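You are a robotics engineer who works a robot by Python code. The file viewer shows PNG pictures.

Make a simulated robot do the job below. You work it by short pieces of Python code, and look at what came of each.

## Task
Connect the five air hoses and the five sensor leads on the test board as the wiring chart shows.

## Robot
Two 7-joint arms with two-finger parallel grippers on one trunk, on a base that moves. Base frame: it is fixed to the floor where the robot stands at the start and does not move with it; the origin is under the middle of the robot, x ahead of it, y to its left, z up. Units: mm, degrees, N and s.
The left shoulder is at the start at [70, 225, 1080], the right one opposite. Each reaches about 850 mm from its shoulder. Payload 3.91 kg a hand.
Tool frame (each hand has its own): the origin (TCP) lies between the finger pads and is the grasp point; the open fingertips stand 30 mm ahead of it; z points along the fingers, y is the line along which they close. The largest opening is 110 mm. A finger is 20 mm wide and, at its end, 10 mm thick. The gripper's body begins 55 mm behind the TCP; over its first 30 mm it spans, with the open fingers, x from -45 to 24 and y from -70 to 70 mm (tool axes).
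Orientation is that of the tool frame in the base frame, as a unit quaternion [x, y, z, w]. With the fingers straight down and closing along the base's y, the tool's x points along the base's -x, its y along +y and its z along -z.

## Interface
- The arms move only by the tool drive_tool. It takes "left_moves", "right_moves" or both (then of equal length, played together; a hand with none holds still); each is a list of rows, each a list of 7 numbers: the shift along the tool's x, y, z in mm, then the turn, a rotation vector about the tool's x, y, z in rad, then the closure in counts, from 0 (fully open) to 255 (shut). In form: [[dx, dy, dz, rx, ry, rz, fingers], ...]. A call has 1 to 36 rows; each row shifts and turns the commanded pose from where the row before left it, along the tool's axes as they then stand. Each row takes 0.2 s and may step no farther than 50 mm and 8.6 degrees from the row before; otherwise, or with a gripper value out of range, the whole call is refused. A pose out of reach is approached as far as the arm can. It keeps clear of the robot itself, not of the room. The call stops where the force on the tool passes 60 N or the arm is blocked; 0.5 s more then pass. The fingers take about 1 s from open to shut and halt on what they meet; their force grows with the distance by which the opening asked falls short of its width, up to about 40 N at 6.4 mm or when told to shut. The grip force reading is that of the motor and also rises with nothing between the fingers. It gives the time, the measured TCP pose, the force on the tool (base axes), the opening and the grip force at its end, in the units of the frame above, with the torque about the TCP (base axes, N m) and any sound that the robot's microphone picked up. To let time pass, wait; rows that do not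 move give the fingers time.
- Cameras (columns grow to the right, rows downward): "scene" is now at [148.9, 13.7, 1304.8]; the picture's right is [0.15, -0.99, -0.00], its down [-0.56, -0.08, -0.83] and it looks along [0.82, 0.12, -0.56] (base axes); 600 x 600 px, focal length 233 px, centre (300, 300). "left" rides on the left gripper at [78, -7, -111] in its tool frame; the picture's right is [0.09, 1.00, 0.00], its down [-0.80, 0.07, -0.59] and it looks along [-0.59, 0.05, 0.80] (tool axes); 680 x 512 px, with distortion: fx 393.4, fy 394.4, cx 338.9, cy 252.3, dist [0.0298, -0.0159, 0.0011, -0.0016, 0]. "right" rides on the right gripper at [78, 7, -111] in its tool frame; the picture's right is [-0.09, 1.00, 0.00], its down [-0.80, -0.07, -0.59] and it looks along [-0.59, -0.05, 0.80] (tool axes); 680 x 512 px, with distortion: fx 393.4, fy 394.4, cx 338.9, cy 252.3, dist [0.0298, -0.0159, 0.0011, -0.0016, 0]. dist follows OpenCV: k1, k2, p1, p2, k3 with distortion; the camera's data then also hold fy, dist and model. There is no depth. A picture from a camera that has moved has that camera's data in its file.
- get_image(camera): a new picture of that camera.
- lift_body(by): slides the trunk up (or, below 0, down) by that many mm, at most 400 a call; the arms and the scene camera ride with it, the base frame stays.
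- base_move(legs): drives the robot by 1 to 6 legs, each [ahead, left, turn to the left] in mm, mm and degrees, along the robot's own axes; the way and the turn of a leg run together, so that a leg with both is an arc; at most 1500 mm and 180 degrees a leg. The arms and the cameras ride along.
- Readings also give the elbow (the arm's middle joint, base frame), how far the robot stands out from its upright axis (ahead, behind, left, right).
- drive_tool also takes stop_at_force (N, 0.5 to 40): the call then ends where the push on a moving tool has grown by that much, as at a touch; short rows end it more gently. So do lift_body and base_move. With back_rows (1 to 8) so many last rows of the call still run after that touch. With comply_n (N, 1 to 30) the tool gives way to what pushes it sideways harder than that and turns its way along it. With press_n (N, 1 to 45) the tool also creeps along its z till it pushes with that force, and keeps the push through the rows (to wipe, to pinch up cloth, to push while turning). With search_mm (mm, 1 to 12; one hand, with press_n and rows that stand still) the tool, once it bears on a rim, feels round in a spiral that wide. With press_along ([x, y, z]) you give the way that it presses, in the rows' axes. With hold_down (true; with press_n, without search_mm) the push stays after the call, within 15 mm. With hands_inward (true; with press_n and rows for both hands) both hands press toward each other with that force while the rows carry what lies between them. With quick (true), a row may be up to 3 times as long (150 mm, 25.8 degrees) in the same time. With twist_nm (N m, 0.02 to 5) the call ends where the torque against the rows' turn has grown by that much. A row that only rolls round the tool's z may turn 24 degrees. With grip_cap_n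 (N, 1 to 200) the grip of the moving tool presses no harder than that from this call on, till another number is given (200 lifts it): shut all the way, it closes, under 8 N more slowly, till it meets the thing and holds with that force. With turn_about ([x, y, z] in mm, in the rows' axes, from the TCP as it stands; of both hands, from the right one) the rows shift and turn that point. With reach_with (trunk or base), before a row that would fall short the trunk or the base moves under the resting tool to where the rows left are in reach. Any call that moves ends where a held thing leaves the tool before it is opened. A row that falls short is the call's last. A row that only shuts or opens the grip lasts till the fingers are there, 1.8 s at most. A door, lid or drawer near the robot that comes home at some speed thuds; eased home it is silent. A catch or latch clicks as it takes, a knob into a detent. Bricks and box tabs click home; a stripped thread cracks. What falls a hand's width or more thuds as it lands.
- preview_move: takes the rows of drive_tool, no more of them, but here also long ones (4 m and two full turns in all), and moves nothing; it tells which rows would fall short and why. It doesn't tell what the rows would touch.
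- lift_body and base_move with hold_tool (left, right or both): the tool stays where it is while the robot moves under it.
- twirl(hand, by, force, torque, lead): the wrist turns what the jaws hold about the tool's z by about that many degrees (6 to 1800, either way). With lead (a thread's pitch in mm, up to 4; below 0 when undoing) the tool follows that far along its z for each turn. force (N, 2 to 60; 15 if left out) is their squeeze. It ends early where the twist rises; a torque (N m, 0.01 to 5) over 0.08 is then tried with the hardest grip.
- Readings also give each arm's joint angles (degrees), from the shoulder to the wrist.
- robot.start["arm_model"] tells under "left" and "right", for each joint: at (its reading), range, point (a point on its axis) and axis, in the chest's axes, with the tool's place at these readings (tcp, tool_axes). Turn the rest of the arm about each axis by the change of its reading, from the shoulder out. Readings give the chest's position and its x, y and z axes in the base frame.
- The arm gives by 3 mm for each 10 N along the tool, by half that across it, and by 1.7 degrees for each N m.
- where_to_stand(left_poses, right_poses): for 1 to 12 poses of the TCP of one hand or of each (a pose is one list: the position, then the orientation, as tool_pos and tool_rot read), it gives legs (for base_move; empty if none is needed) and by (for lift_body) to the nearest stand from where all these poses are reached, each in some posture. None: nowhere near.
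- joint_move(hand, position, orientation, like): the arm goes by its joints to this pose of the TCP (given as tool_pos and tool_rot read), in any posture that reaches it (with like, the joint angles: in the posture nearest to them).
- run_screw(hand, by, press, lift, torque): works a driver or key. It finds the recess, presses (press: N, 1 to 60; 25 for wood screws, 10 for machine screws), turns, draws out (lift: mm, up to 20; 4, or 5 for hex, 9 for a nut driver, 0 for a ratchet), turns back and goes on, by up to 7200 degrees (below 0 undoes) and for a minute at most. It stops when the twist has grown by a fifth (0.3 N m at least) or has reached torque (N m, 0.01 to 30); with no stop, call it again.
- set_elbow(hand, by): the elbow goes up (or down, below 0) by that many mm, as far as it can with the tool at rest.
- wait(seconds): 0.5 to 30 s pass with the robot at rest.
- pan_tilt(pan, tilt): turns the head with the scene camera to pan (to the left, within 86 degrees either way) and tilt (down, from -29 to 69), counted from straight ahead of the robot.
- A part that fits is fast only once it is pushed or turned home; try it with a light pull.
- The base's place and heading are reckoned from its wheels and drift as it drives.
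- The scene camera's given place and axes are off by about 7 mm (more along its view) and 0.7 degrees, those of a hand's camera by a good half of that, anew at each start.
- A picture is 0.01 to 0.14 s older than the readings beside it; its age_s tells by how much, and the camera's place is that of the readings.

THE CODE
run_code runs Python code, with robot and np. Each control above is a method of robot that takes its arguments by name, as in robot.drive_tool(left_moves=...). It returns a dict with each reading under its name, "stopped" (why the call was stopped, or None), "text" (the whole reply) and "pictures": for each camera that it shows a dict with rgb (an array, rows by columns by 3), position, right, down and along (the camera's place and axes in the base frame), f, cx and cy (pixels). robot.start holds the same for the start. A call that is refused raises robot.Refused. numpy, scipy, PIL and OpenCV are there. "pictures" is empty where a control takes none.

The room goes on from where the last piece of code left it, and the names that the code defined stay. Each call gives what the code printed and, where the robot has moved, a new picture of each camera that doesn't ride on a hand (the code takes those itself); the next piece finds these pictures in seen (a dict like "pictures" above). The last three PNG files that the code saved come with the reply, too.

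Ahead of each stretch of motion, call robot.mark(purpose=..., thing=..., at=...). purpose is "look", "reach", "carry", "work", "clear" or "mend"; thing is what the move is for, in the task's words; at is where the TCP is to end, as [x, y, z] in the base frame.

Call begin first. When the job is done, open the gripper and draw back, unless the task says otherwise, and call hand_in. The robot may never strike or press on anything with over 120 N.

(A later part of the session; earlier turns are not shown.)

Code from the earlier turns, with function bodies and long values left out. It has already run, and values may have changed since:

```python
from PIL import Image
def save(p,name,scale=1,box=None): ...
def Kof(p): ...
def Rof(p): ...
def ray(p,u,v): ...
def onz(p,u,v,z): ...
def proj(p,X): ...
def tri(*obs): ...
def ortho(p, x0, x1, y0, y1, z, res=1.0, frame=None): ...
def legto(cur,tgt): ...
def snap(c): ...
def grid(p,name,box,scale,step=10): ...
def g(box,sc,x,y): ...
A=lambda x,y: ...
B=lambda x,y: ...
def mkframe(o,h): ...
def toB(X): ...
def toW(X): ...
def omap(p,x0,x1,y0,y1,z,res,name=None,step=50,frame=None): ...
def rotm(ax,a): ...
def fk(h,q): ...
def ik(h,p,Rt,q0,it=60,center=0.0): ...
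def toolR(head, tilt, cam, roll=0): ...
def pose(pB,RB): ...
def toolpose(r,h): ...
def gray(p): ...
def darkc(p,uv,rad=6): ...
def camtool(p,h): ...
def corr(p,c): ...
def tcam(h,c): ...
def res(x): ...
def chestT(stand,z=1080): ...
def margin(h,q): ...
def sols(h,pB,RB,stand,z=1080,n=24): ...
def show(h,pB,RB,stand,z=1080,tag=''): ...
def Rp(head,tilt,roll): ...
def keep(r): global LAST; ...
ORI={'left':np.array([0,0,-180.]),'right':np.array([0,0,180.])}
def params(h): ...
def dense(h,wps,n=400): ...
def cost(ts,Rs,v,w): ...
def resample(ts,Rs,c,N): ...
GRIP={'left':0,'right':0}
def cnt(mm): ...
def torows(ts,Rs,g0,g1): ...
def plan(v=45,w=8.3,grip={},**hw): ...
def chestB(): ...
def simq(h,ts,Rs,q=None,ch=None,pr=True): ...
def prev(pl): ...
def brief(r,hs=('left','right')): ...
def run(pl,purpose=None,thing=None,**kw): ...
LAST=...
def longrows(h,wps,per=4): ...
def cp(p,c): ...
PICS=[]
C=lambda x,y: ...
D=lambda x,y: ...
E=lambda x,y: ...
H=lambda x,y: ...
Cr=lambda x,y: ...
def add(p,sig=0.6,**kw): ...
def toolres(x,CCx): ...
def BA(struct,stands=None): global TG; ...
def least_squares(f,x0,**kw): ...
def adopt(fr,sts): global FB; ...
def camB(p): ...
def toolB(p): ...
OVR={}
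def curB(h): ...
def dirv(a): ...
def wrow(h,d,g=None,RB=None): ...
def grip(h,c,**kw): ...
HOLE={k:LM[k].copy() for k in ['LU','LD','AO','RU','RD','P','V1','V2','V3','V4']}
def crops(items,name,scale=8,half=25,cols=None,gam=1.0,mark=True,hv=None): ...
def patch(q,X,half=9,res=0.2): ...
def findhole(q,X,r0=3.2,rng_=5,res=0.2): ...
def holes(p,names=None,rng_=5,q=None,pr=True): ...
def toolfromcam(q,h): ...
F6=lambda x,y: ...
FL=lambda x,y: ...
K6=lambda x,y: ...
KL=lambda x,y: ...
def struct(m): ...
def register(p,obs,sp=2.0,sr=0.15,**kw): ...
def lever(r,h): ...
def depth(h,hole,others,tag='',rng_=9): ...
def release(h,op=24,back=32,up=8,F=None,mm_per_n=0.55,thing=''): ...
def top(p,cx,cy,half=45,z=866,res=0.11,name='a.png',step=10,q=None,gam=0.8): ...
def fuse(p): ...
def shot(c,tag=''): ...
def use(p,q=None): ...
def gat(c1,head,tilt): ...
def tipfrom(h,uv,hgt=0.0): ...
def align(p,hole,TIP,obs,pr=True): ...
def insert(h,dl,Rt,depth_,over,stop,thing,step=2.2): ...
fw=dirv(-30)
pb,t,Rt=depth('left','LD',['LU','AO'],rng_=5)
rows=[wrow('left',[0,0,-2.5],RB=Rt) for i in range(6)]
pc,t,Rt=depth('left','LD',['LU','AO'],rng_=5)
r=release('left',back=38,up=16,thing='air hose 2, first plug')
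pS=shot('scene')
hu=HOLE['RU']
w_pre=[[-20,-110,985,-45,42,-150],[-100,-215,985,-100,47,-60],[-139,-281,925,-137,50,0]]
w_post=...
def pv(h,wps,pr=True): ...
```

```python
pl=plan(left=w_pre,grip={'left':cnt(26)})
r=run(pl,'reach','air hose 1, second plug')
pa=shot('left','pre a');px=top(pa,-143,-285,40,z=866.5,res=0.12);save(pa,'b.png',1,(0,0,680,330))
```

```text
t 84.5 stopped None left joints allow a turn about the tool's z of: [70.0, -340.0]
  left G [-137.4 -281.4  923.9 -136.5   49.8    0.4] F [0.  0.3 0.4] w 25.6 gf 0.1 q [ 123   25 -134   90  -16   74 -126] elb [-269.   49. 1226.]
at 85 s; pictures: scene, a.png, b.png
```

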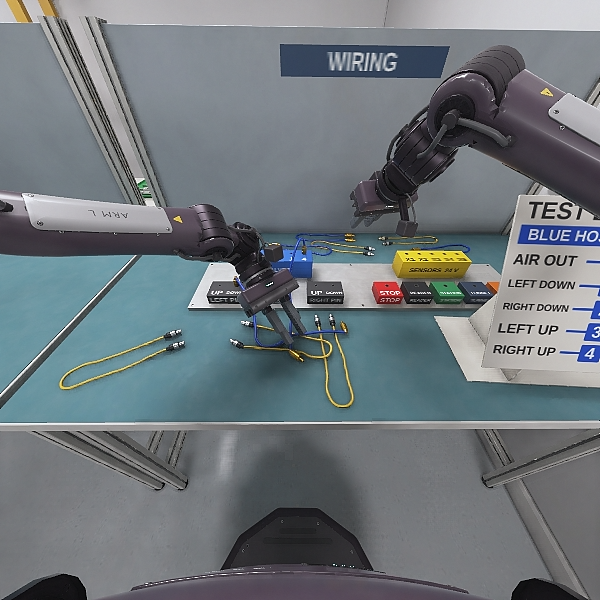

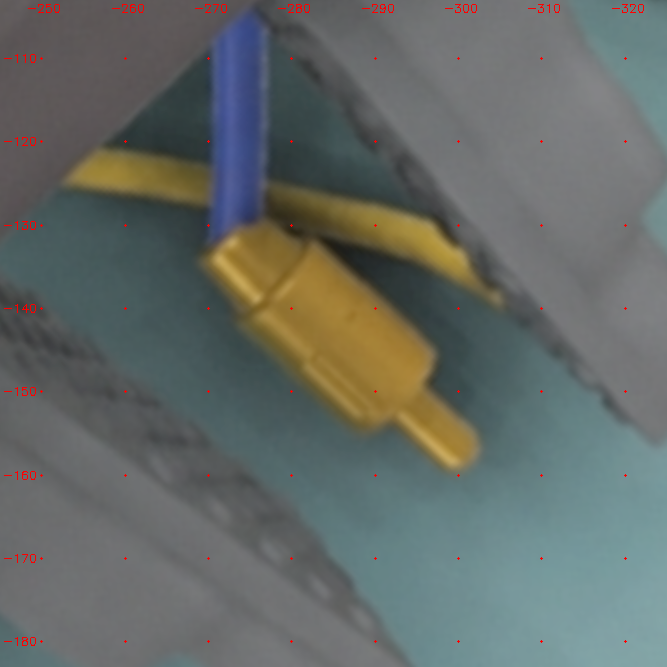

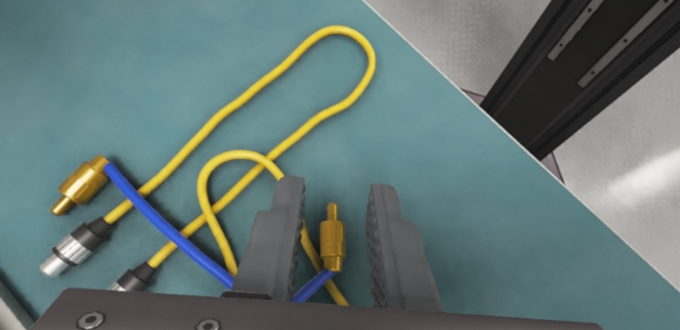

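```python
def seq(h,items,v=20,w=7):
    # items: 6-vectors (waypoints, with opening) or ints (grip-only rows); chained without stopping the call
    global LAST
    rows=[];save_=(dict(OVR),ORI[h].copy(),GRIP[h])
    for it in items:
        if isinstance(it,int): rows.append([0,0,0,0,0,0,it]);GRIP[h]=it;continue
        wps,gc=it
        p_=plan(v=v,w=w,grip={} if gc is None else {h:gc},**{h:wps})[h];rows+=p_['rows']
        OVR[h]=(LAST,p_['ts'][-1],p_['Rs'][-1].as_matrix());ORI[h]=p_['end'][3:].copy();GRIP[h]=rows[-1][6]
    OVR.clear();OVR.update(save_[0]);ORI[h]=save_[1];GRIP[h]=save_[2]
    return {h:dict(rows=rows,ts=p_['ts'],Rs=p_['Rs'],end=p_['end'])}
use(pa)
tip=np.array([-158.3,-301.5,0]);hd=-132.7;f_=dirv(hd);l_=dirv(hd-90)
print(l_)
c1=tip-1.5*f_+[0,0,861.0];sh_=6*f_+17*l_
gp=tip-27.8*f_+sh_
pl=seq('left',[([gat(c1+[0,0,22],hd,40),gat(c1,hd,40)],cnt(11.5)),255,([gat(c1+sh_*0.5+[0,0,1.5],hd,40),gat(c1+sh_,hd,40)],None),cnt(23),([[gp[0],gp[1],866.2,hd,50,0]],None)],v=16)
print(len(pl['left']['rows']))
r=run(pl,'reach','air hose 1, second plug')
pb=shot('left','low a');crops([(pb,(338,215))],'a.png',4,70,gam=0.8,mark=False,hv=85)
```

```text
[-0.73  0.68  0.  ]
12
t 88.4 stopped None left joints allow a turn about the tool's z of: [50.0, -330.0]
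  left G [-157.4 -271.7  866.  -132.8   50.    -0. ] F [ 0.2 -0.4 -0.3] w 22.6 gf 0.0 q [ 117   29 -132   95  -22   64 -131] elb [-261.   68. 1192.]
at 88 s; pictures: scene, a.png
```

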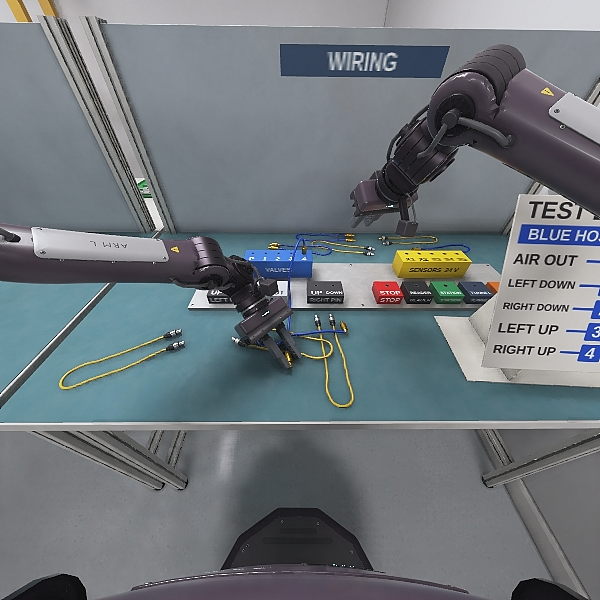

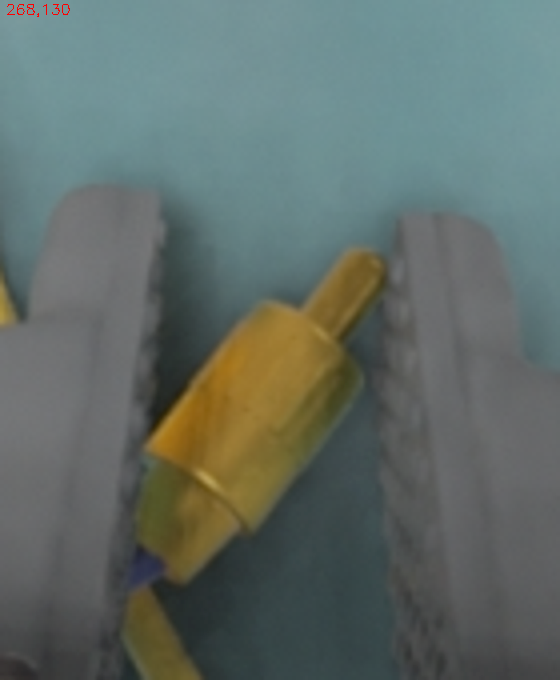

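```python
px=top(pb,-150,-275,40,z=866.5,res=0.12);pS=shot('scene');save(pS,'b.png',5,(220,230,370,390));pr_=shot('right');save(pr_,'c.png',1.2,(300,0,680,300))
```

```text
at 88 s; pictures: a.png, b.png, c.png
```

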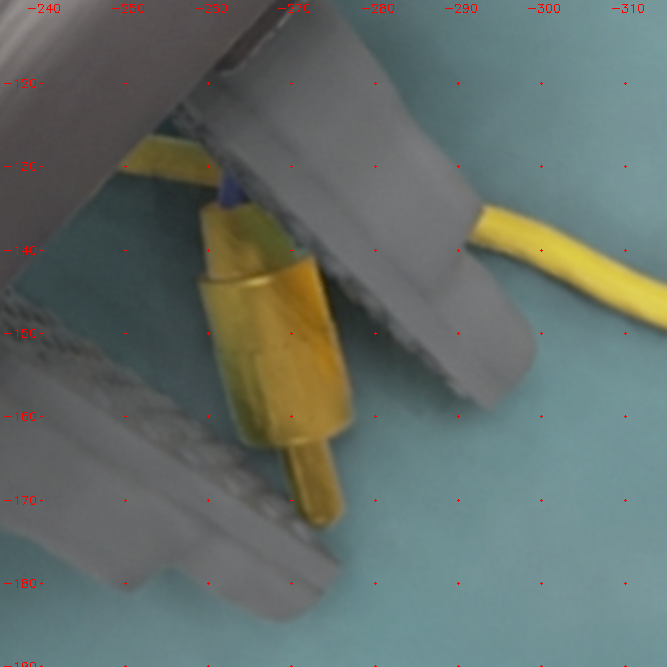

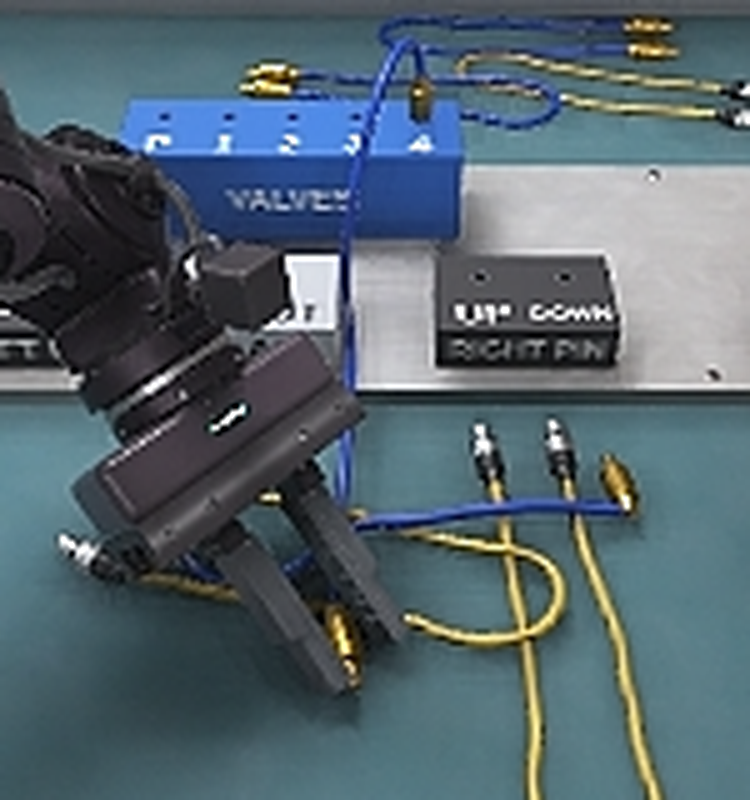

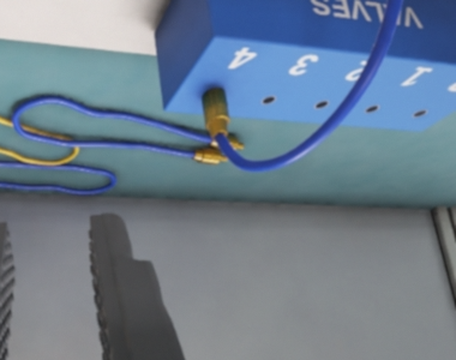

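```python
use(pb)
tip=np.array([-173,-273.5,0]);gp=tip-27.8*dirv(-165.6)
pl=plan(v=12,w=6,left=[[gp[0],gp[1],866.2,-160,50,0]],grip={'left':cnt(25)})
rr=robot.preview_move(left_moves=pl['left']['rows'])['text'];print(rr)
if 'every row' in rr:
    r=run(pl,'reach','air hose 1, second plug')
    pb=shot('left','low a');crops([(pb,(338,215))],'a.png',4,70,gam=0.8,mark=False,hv=85);save(pb,'b.png',1,(0,0,680,330))
```

```text
every row is in reach
t 90.9 stopped None left joints allow a turn about the tool's z of: [30.0, -330.0]
  left G [-144.9 -266.5  865.7 -160.1   50.3    0. ] F [-0.5  0.3 -0.5] w 25.0 gf 0.1 q [ 118    8 -144   77  -15   87 -148] elb [-239.  -36. 1209.]
at 91 s; pictures: scene, a.png, b.png
```

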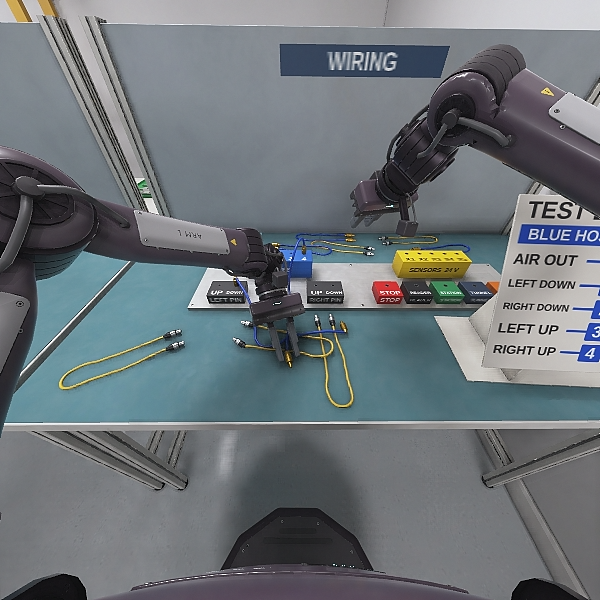

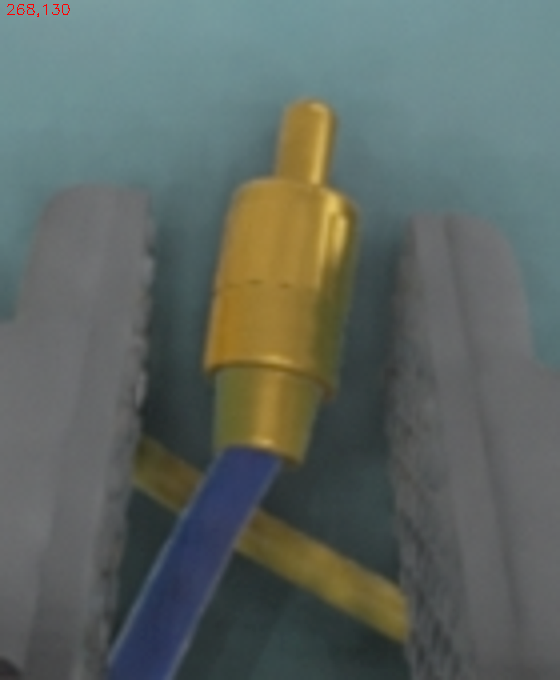

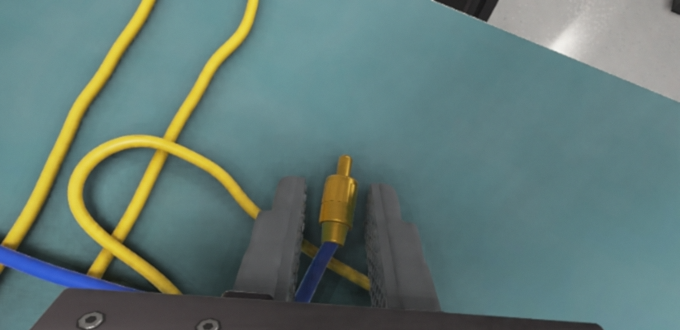

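```python
r=grip('left',255);zg=params('left')[2]
pb=shot('left','held a on table');g0=params('left')
pl=plan(v=32,w=8.3,left=[[g0[0]+6,g0[1]-3,g0[2]+35,-155,50,0],[-70,-320,985,-100,45,-80],[hu[0]-8,hu[1]-3,hu[2]+68,-50,40,-180],[hu[0],hu[1],hu[2]+37,-50,40,-180]])
prev(pl)
r=run(pl,'carry','air hose 1, second plug')
pa=shot('left','hover RU');save(pa,'a.png',1.5,(100,0,600,320))
crops([(pb,(337,205)),(pa,(337,205))],'b.png',5,40,gam=0.7,mark=False,hv=80)
o=holes(pa,['RU','RD','AO'],rng_=6)
```

```text
t 92.5 stopped None left joints allow a turn about the tool's z of: [30.0, -330.0]
  left G [-145.1 -265.9  865.2 -160.3   50.3   -0.1] F [ 1.2 -1.6  1.6] w 12.4 gf 40.1 q [ 118    8 -144   78  -15   87 -148] elb [-239.  -36. 1209.]
36 rows; every row is in reach
t 100.6 stopped None left joints allow a turn about the tool's z of: [310.0, -90.0]
  left G [  56.5 -335.4  938.5  -49.3   39.8 -179.4] F [ 0.3 -0.  -1.2] w 12.4 gf 39.7 q [ 92  24 -77  82 -64  -6  96] elb [-229.   38. 1095.]
RU [ 1.6 -1. ] 0.62 0.79 | RD [ 1.2 -1.5] 0.57 0.83 |
at 101 s; pictures: scene, a.png, b.png
```

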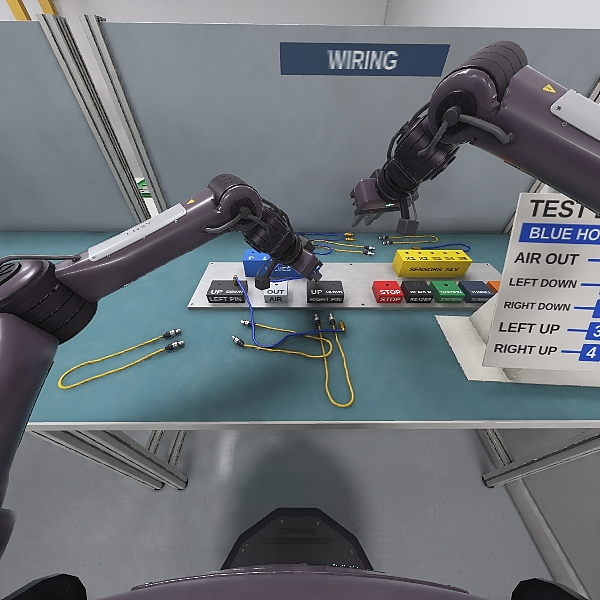

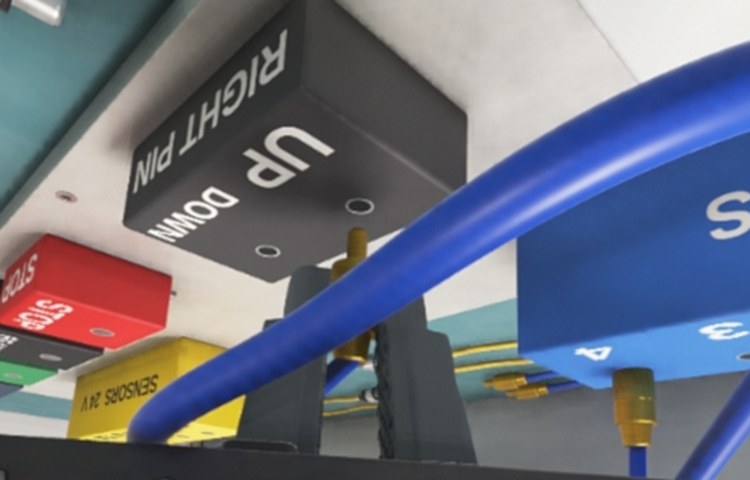

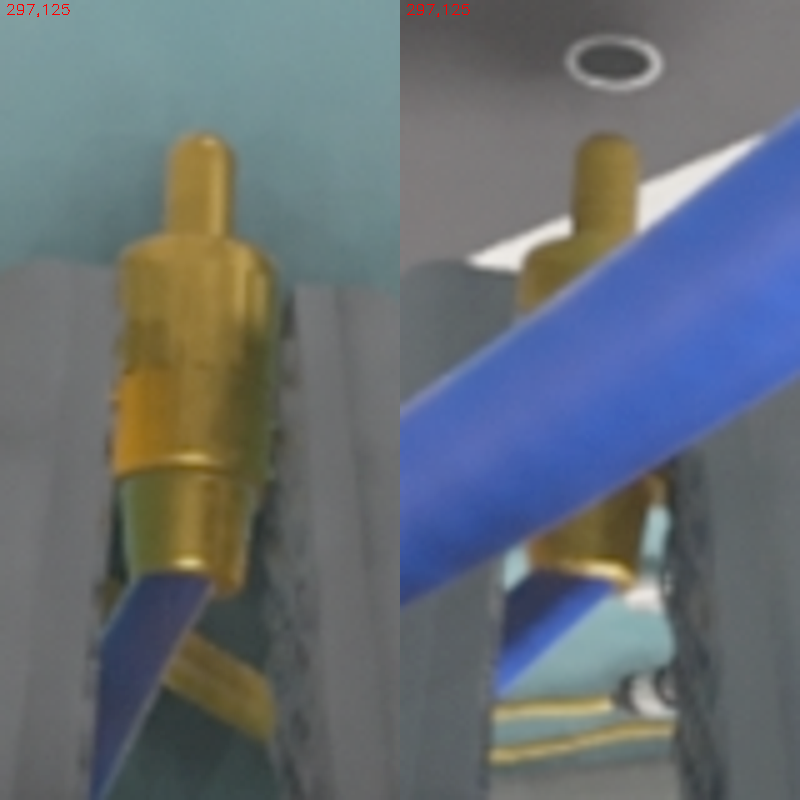

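```python
TIP,s_=tipfrom('left',(338.0,152.0),0.0);print(TIP,s_,tipfrom('left',(333.5,241),0))
dl,t,Rt=align(pa,'RU',TIP,o)
r=insert('left',dl,Rt,12,10.5,24,'air hose 1 into RIGHT UP',step=2.6)
pb,t,Rt=depth('left','RU',['RD'],rng_=5);save(pb,'a.png',2,(200,80,480,300))
```

```text
[13.23 -0.29 49.18] 29.606193169452823 (array([-12.37,   0.25,  18.67]), -10.222527307855552)
reg shift [-0.21 -0.56 -1.1 ] [-0.01 -0.05  0.04] res [-0.3 -0.1  0.3  0.1]
delta [-0.04  0.23 -7.06] axis [ 0.    0.01 -1.  ]
t 103.5 stopped None left joints allow a turn about the tool's z of: [310.0, -90.0] heard: snap
  left G [  55.8 -336.   919.3  -49.3   40.8 -179.2] F [-1.6 -0.7 13.3] w 12.4 gf 39.4 q [ 90  25 -78  83 -61  -7  95] elb [-229.   44. 1082.]
G-hole [ 0.01  0.6  16.93]
at 104 s; pictures: scene, a.png
```

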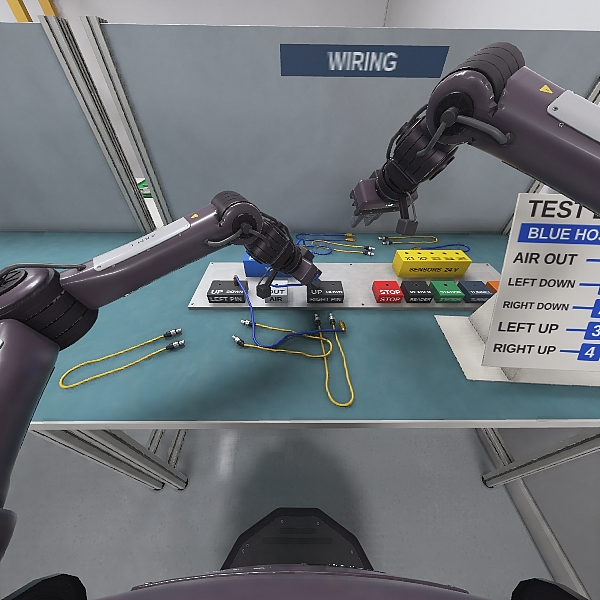

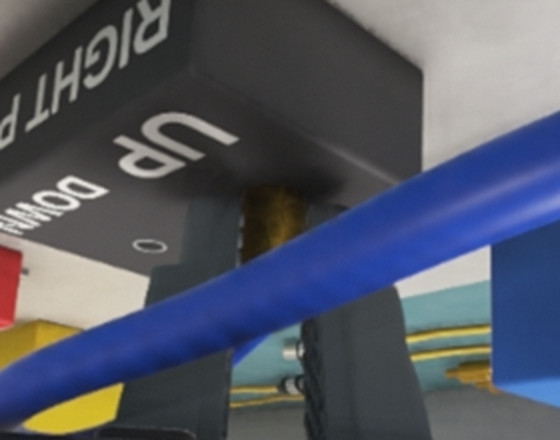

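```python
r=release('left',back=48,up=45,thing='air hose 1, second plug')
pa=shot('left','RU done');save(pa,'a.png',1.2,(0,0,680,330))
pS=shot('scene');save(pS,'b.png',4,(190,225,400,390))
```

```text
t 105.4 stopped None left joints allow a turn about the tool's z of: [300.0, -80.0]
  left G [  23.4 -300.6  961.9  -49.6   40.  -179.5] F [ 1.7 -0.6 -0.4] w 24.4 gf 0.0 q [ 93  32 -74  92 -68  -5 100] elb [-246.   79. 1099.]
at 106 s; pictures: scene, a.png, b.png
```

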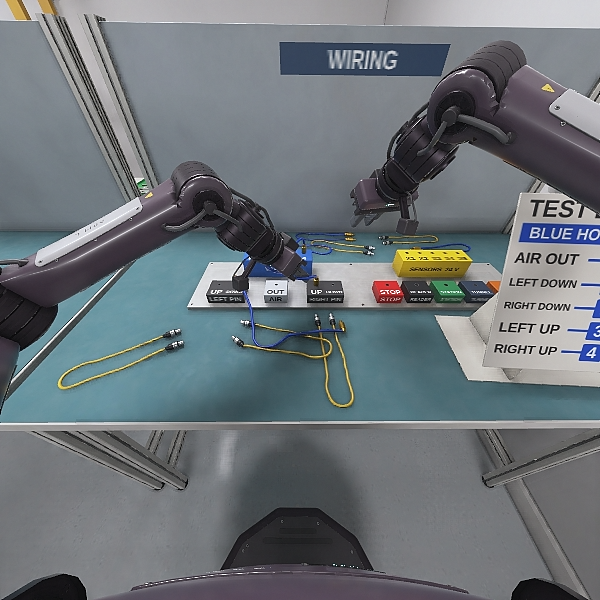

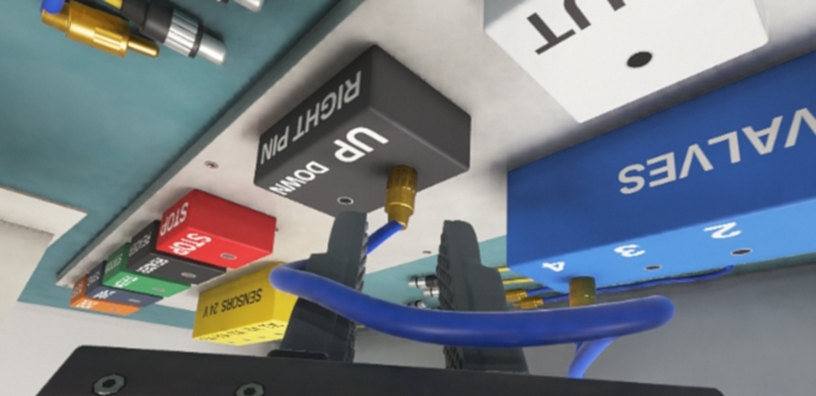

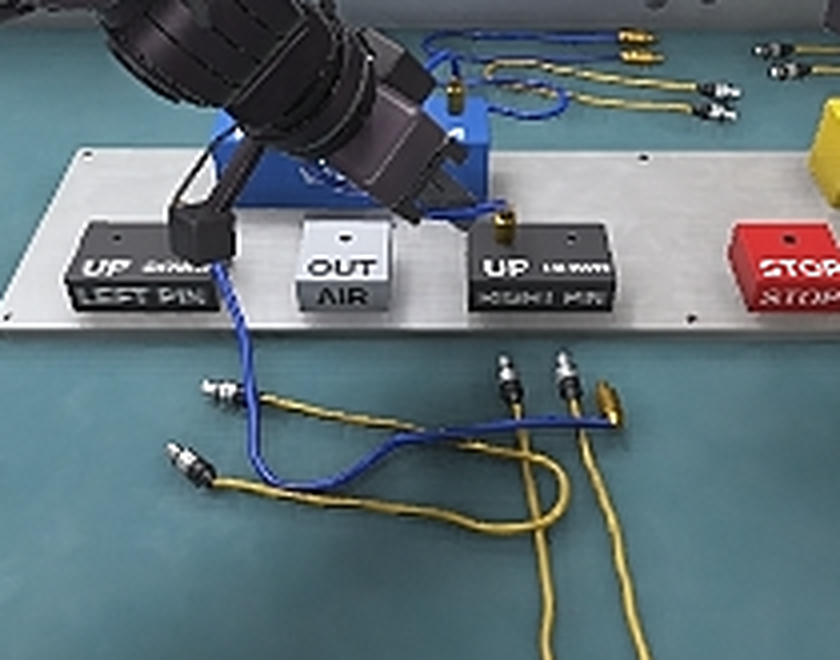

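```python
g0=params('left')
pl=plan(v=25,left=[[g0[0]+10,g0[1]-8,g0[2]+45,-49,38,-180],[g0[0]+5,g0[1],g0[2]+95,-45,36,-180]])
r=run(pl,'clear','air hose 1, second plug')
pa=shot('left','RU clear');save(pa,'a.png',1.2,(0,0,680,330))
pr_=plan(right=[[130,-480,1100,10,45,90],[185,-510,1080,5,50,0]]);prev(pr_);lg=simq('right',pr_['right']['ts'],pr_['right']['Rs'])
```

```text
t 107.1 stopped None left joints allow a turn about the tool's z of: [320.0, -60.0]
  left G [  31.5 -301.9 1059.   -44.9   36.1 -180.2] F [0.7 0.4 0.6] w 24.6 gf 0.1 q [112  25 -82  82 -75   8 109] elb [-252.   44. 1189.]
22 rows; every row is in reach
  right 0 [117.  35. -92.  81. -73.  -1. 123.] e0 elb [-287. -670. 1199.] wr [ -48. -467. 1231.]
  right 5 [123.  36. -99.  78. -69.   3.  84.] e0 elb [-300. -673. 1218.] wr [ -38. -491. 1246.]
  right 10 [ 127.   35. -106.   75.  -63.    5.   41.] e0 elb [-306. -670. 1231.] wr [ -23. -510. 1253.]
  right 15 [ 128.   33. -112.   71.  -58.    6.   -0.] e0 elb [-304. -662. 1236.] wr [  -5. -520. 1248.]
  right 20 [ 127.   30. -117.   67.  -52.    6.  -41.] e0 elb [-296. -651. 1234.] wr [  17. -524. 1231.]
  right 22 [ 126.   30. -118.   66.  -51.    5.  -54.] e0 elb [-291. -647. 1231.] wr [  24. -524. 1224.]
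at 107 s; pictures: scene, a.png
```

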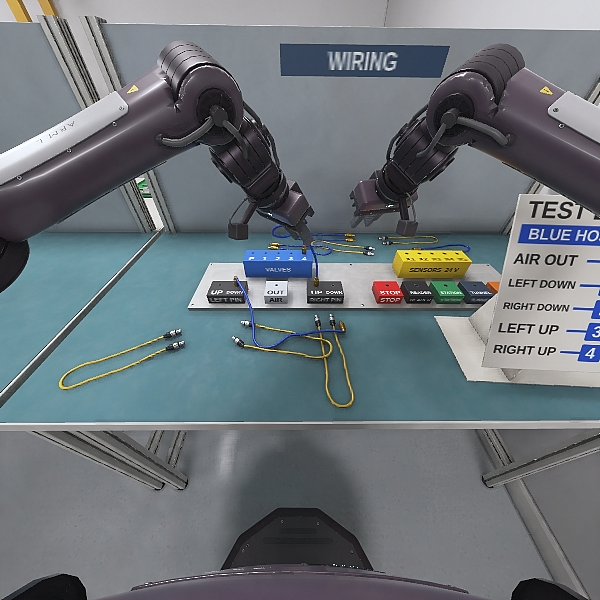

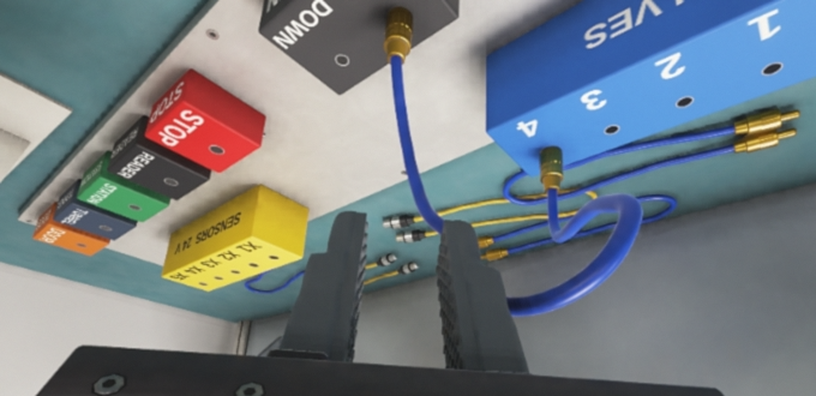

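```python
pl=plan(left=[[-45,-290,1050,-30,40,-150],[-70,-350,1000,-8,47,-60],[-66,-398,928,5,50,0]],right=[[130,-480,1100,10,45,90],[185,-510,1080,5,50,0]],grip={'left':cnt(24)})
prev(pl);lg=simq('left',pl['left']['ts'],pl['left']['Rs'])
```

```text
22 rows; every row is in reach
  left 0 [112.  25. -83.  81. -74.   8. 108.] e0 elb [-249.   42. 1191.] wr [ -62. -209. 1231.]
  left 5 [122.  31. -89. 110. -74.  -3. 105.] e0 elb [-280.   73. 1222.] wr [-183. -226. 1204.]
  left 10 [129.  20. -98. 113. -72.  -8.  84.] e0 elb [-283.   21. 1261.] wr [-212. -276. 1177.]
  left 15 [ 134.    5. -106.  108.  -72.   -9.   61.] e0 elb [-289.  -57. 1286.] wr [-226. -333. 1143.]
  left 20 [ 134.  -12. -113.   98.  -72.   -7.   35.] e0 elb [-297. -147. 1278.] wr [-229. -394. 1090.]
  left 22 [ 133.  -18. -115.   94.  -72.   -7.   26.] e0 elb [-299. -172. 1266.] wr [-227. -412. 1072.]
at 107 s; pictures: scene
```

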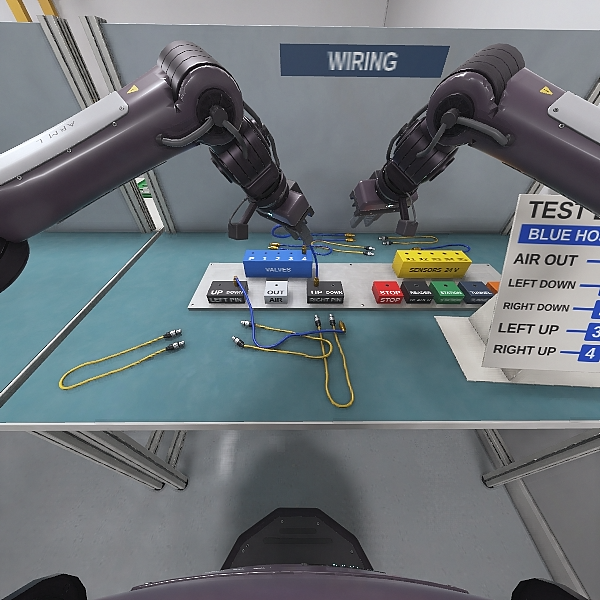

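```python
pA=[p for p in PICS if p['tag']=='pre a'][0];pB=[p for p in PICS if p['tag']=='low a'][-1]
grid(pA,'a.png',(420,0,680,200),4,20)
pP=[p for p in PICS if p['tag']=='park' and p['cam']=='right'][0]
omap(pP,200,470,-780,-120,867,0.55,'b.png',frame=pP['FB'])
```

```text
at 107 s; pictures: a.png, b.png
```

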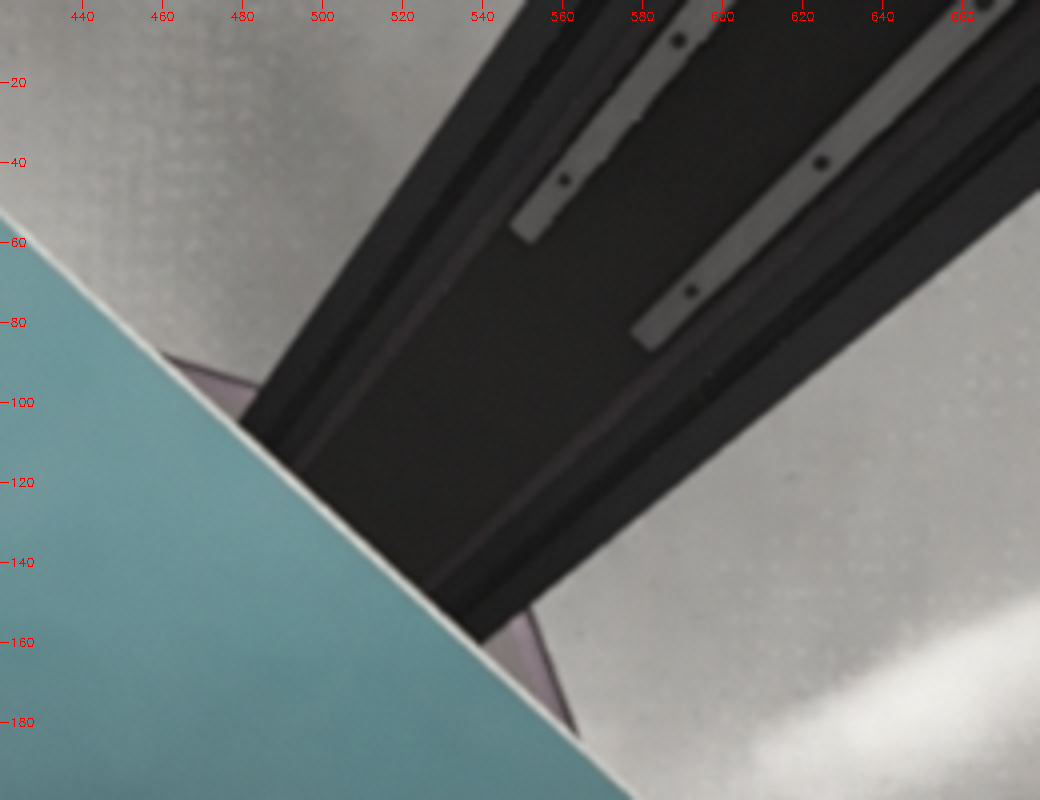

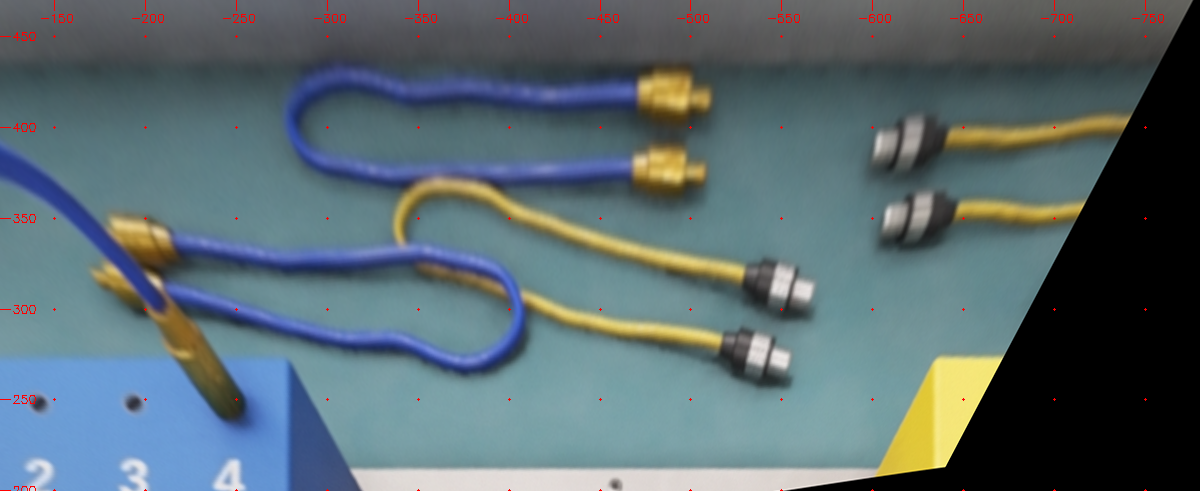

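```python
q=camB(pA);print(q['position'])
Gm=lambda x,y:g((420,0),4,x,y)
for nm,pt in dict(edgeL=(525,0),edgeL2=(260,385),edgeR=(1040,190),edgeR2=(528,605),railL=(520,235),railR=(640,340),b1=(564,180),b2=(679,41),b3=(691,291),b4=(821,163),baseL=(260,386),baseL2=(160,353),baseR=(528,605),baseR2=(579,738),tab=(400,575)).items():
    o,d=ray(q,*Gm(*pt));print(nm,[ (o+d*(X-o[0])/d[0])[1:].round(0) for X in (-520,-580,-640,-700,-780)])
for uv in ((300,508),(279,508),(318,508),(228,560),(370,560)):
    o,d=ray(camB(pS),*uv);print(uv,[(o+d*(Z-o[2])/d[2])[:2].round(0) for Z in (100,200,300)])
for hd,X in ((-90,[376,-480,890]),(90,[270,-700,890])):
  for h in ('left','right'):
    for dx in (0,150):
        r_=robot.where_to_stand(**{h+'_poses':[pose(np.array(X)+[dx,0,0],toolR(hd,50,1))]});print(h,hd,dx,r_['text'].replace('\n',' '))
```

```text
[ -95.3  -249.26 1079.32]
edgeL [array([-341.,  750.]), array([-354.,  704.]), array([-366.,  657.]), array([-379.,  611.]), array([-397.,  549.])]
edgeL2 [array([-341.,  587.]), array([-354.,  518.]), array([-367.,  448.]), array([-380.,  378.]), array([-397.,  286.])]
edgeR [array([-217.,  792.]), array([-212.,  752.]), array([-208.,  711.]), array([-203.,  670.]), array([-197.,  616.])]
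edgeR2 [array([-218.,  595.]), array([-214.,  527.]), array([-209.,  458.]), array([-205.,  390.]), array([-199.,  299.])]
railL [array([-302.,  699.]), array([-310.,  645.]), array([-317.,  591.]), array([-325.,  538.]), array([-335.,  466.])]
railR [array([-256.,  699.]), array([-257.,  645.]), array([-258.,  591.]), array([-259.,  537.]), array([-261.,  466.])]
b1 [array([-303.,  720.]), array([-310.,  669.]), array([-318.,  619.]), array([-325.,  568.]), array([-335.,  500.])]
b2 [array([-302.,  767.]), array([-310.,  723.]), array([-317.,  679.]), array([-325.,  635.]), array([-335.,  576.])]
b3 [array([-256.,  720.]), array([-257.,  669.]), array([-258.,  618.]), array([-259.,  567.]), array([-260.,  500.])]
b4 [array([-256.,  766.]), array([-257.,  722.]), array([-258.,  678.]), array([-259.,  634.]), array([-260.,  575.])]
baseL [array([-341.,  587.]), array([-354.,  517.]), array([-367.,  448.]), array([-380.,  378.]), array([-397.,  285.])]
baseL2 [array([-380.,  565.]), array([-399.,  492.]), array([-417.,  419.]), array([-436.,  347.]), array([-461.,  250.])]
baseR [array([-218.,  595.]), array([-214.,  527.]), array([-209.,  458.]), array([-205.,  390.]), array([-199.,  299.])]
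baseR2 [array([-169.,  564.]), array([-158.,  491.]), array([-147.,  419.]), array([-135.,  346.]), array([-120.,  249.])]
tab [array([-257.,  564.]), array([-258.,  491.]), array([-259.,  418.]), array([-260.,  346.]), array([-261.,  249.])]
(300, 508) [array([-316., -296.]), array([-326., -295.]), array([-336., -294.])]
(279, 508) [array([-316., -215.]), array([-326., -221.]), array([-335., -227.])]
(318, 508) [array([-317., -365.]), array([-326., -358.]), array([-336., -352.])]
(228, 560) [array([-448.,  -49.]), array([-447.,  -69.]), array([-445.,  -89.])]
(370, 560) [array([-451., -534.]), array([-449., -514.]), array([-448., -493.])]
left -90 0 legs: [[225.0, 0.0, 0.0], [0.0, 0.0, -60.0]] by: 0.0
left -90 150 legs: None by: None
right -90 0 legs: [[300.0, 150.0, 0.0], [0.0, 0.0, 15.0]] by: 0.0
right -90 150 legs: None by: None
left 90 0 legs: [[150.0, -375.0, 0.0], [0.0, 0.0, -60.0]] by: 0.0
left 90 150 legs: None by: None
right 90 0 legs: [[300.0, -150.0, 0.0]] by: 0.0
right 90 150 legs: [[300.0, -150.0, 0.0], [0.0, 0.0, 30.0]] by: 0.0
at 107 s; pictures: scene
```

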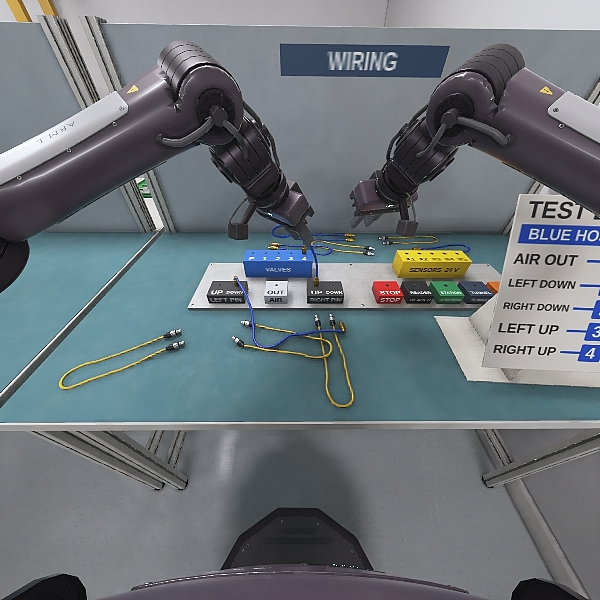

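```python
h1=HOLE['V1']
for hd in (5,18):
    lg=pv('left',[[-45,-290,1050,-30,40,-150],[-70,-350,1000,-8,47,-60],[-66,-398,928,hd,50,0],[-66,-398,866,hd,50,0],[-66,-390,920,hd,50,0],[0,-260,1010,-12,45,-90],[h1[0]-8,h1[1],h1[2]+65,-28,40,-180],[h1[0],h1[1],h1[2]+15,-28,40,-180]],pr=hd==5)
```

```text
every row is in reach
  left 0 [112.  25. -83.  81. -74.   8. 108.] e0 elb [-249.   42. 1191.] wr [ -62. -209. 1231.]
  left 5 [123.  28. -91. 112. -74.  -6.  98.] e0 elb [-279.   60. 1232.] wr [-195. -241. 1195.]
  left 10 [ 132.   10. -103.  109.  -73.  -10.   67.] e0 elb [-283.  -32. 1277.] wr [-223. -317. 1154.]
  left 15 [ 135.  -13. -112.   97.  -73.   -6.   30.] e0 elb [-302. -149. 1281.] wr [-228. -400. 1103.]
  left 20 [ 134.   -1. -111.  103.  -73.   -9.   35.] e0 elb [-289.  -91. 1285.] wr [-214. -350. 1119.]
  left 25 [ 130.   23. -107.  108.  -67.  -11.   62.] e0 elb [-286.   36. 1258.] wr [-166. -247. 1160.]
  left 30 [ 119.   34. -101.   97.  -62.   -6.   86.] e0 elb [-279.   88. 1203.] wr [ -85. -173. 1165.]
  left 35 [106.  27. -96.  63. -57.   4. 104.] e0 elb [-240.   51. 1153.] wr [  42. -124. 1135.]
  left 36 [103.  27. -96.  64. -55.   3. 103.] e0 elb [-238.   53. 1140.] wr [  45. -124. 1108.]
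left hand would fall short: row 15, 16, 17, 18 (row 15: the arm would meet the robot's body; short by 9.0 mm and 5.0 degrees; another posture of the arm reaches the last pose; with reach_with the robot looks for a place from which the rows are in reach)
at 107 s; pictures: scene
```

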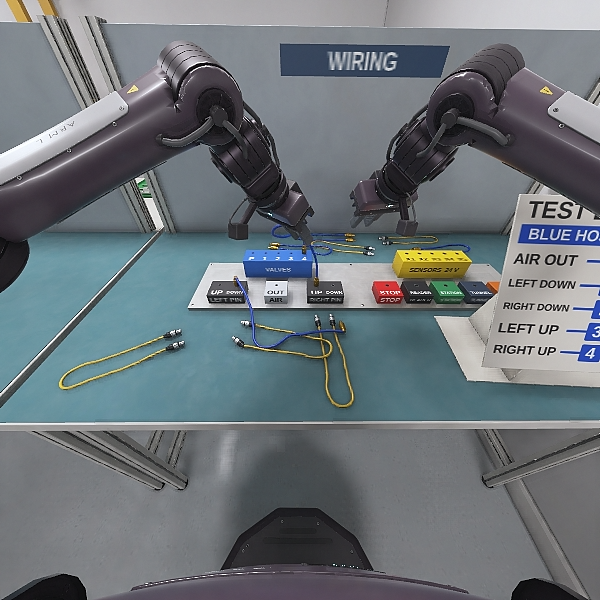

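```python
pD=[p for p in PICS if p['tag']=='RU done'][0]
top(pD,-55,-390,45,z=867,res=0.18,name='a.png');top(pA,-55,-390,45,z=867,res=0.18,name='b.png');top(pS,-55,-390,45,z=867,res=0.18,name='c.png')
Image.fromarray(np.hstack([np.array(Image.open(n)) for n in('a.png','b.png','c.png')])).save('d.png')
import os
for n in('a.png','b.png','c.png'): os.remove(n)
```

```text
at 107 s; pictures: d.png
```

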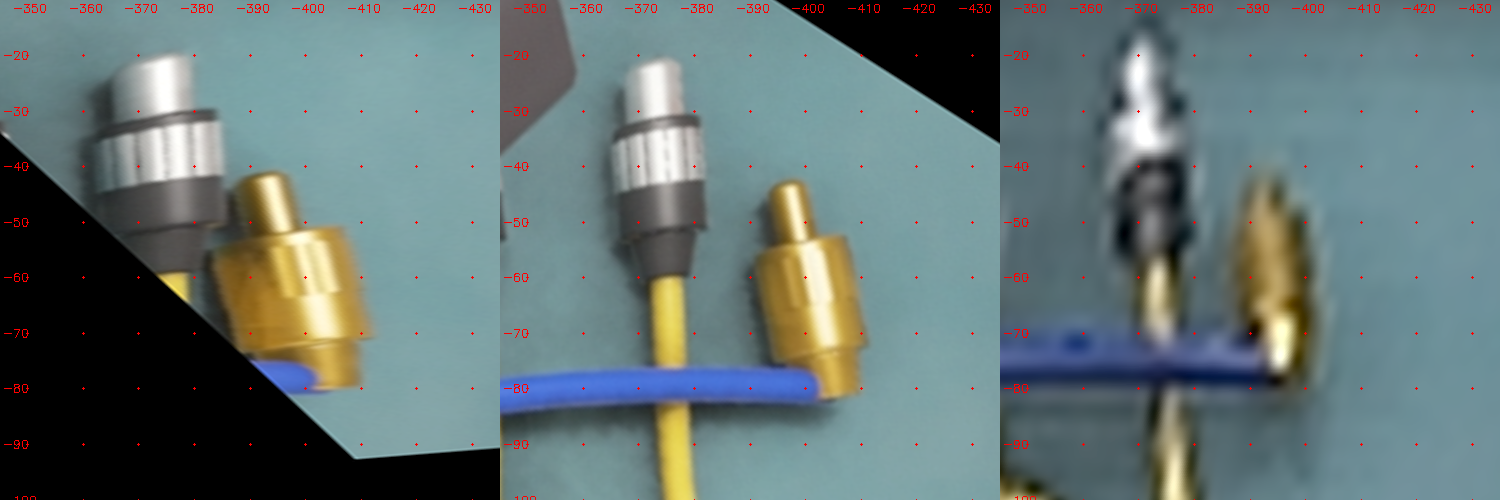

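```python
pl=plan(left=[[-45,-290,1050,-30,40,-150],[-70,-350,1000,-8,47,-60],[-67,-399,915,8,50,0]],right=[[130,-480,1100,10,45,90],[185,-510,1080,5,50,0]],grip={'left':cnt(19)})
r=run(pl,'reach','air hose 2, second plug')
pa=shot('left','pre c');px=top(pa,-60,-395,36,z=867,res=0.12)
pV=shot('right','survey');save(pV,'b.png',1.5,(0,0,680,330))
```

```text
t 112.3 stopped None left hand out of reach, approached as far as the arm can: row 22 (row 22: the arm would meet the robot's body; short by 6.0 mm and 3.0 degrees) left joints allow a turn about the tool's z of: [0.0, -140.0] right joints allow a turn about the tool's z of: [360.0, -130.0]
  left G [ -68.9 -393.4  919.5    6.9   49.9   -3.1] F [0.2 0.  0.4] w 19.5 gf 0.0 q [ 127  -16 -111   93  -79  -11   29] elb [-284. -168. 1247.]
  right G [ 184.5 -510.7 1080.1    5.    49.6    0.1] F [-0.6  0.6 -0.7] w 24.4 gf 0.1 q [ 131   27 -128   68  -45   10  -47] elb [-304. -638. 1252.]
at 112 s; pictures: scene, a.png, b.png
```

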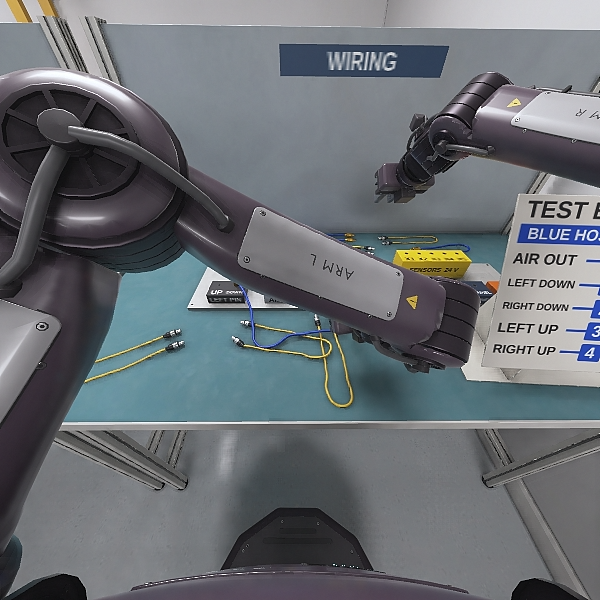

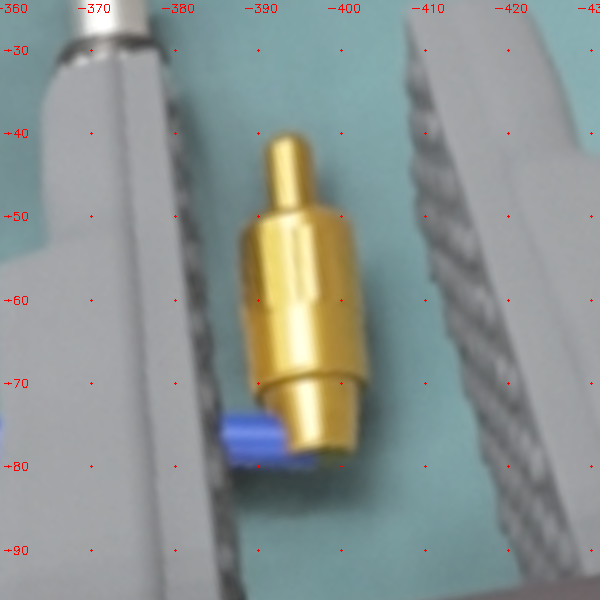

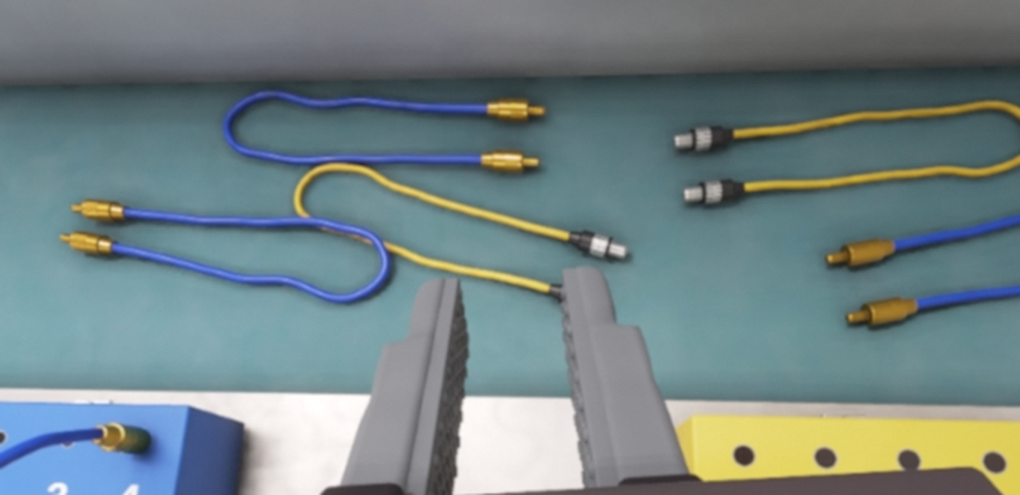

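```python
use(pa)
gp=np.array([-40,-393.5,0])-26.8*dirv(5.3)
for hd in (4,1):
    pl=plan(v=20,left=[[gp[0],gp[1],890,hd,50,0],[gp[0],gp[1],866.2,hd,50,0]]);prev(pl)
```

```text
4 rows; every row is in reach
4 rows; every row is in reach
at 112 s; pictures: scene
```

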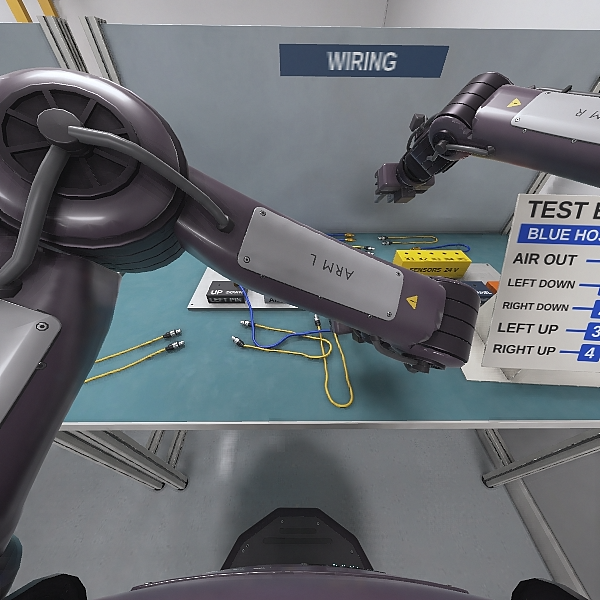

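```python
use(pa)
pl=plan(v=20,left=[[gp[0],gp[1],884,2,50,0]])
r=run(pl,'reach','air hose 2, second plug')
pb=shot('left','pre c2');px=top(pb,-60,-395,36,z=867,res=0.14);use(pb);print(params('left'))
```

```text
t 113.1 stopped None left joints allow a turn about the tool's z of: [10.0, -150.0]
  left G [ -67.9 -396.   882.9    2.2   49.9   -0.2] F [0.5 0.  0.1] w 19.5 gf 0.0 q [ 124  -16 -115   96  -74  -17   25] elb [-274. -165. 1237.]
[ -67.16 -397.33  883.48    2.11   49.96   -0.16]
at 113 s; pictures: scene, a.png
```

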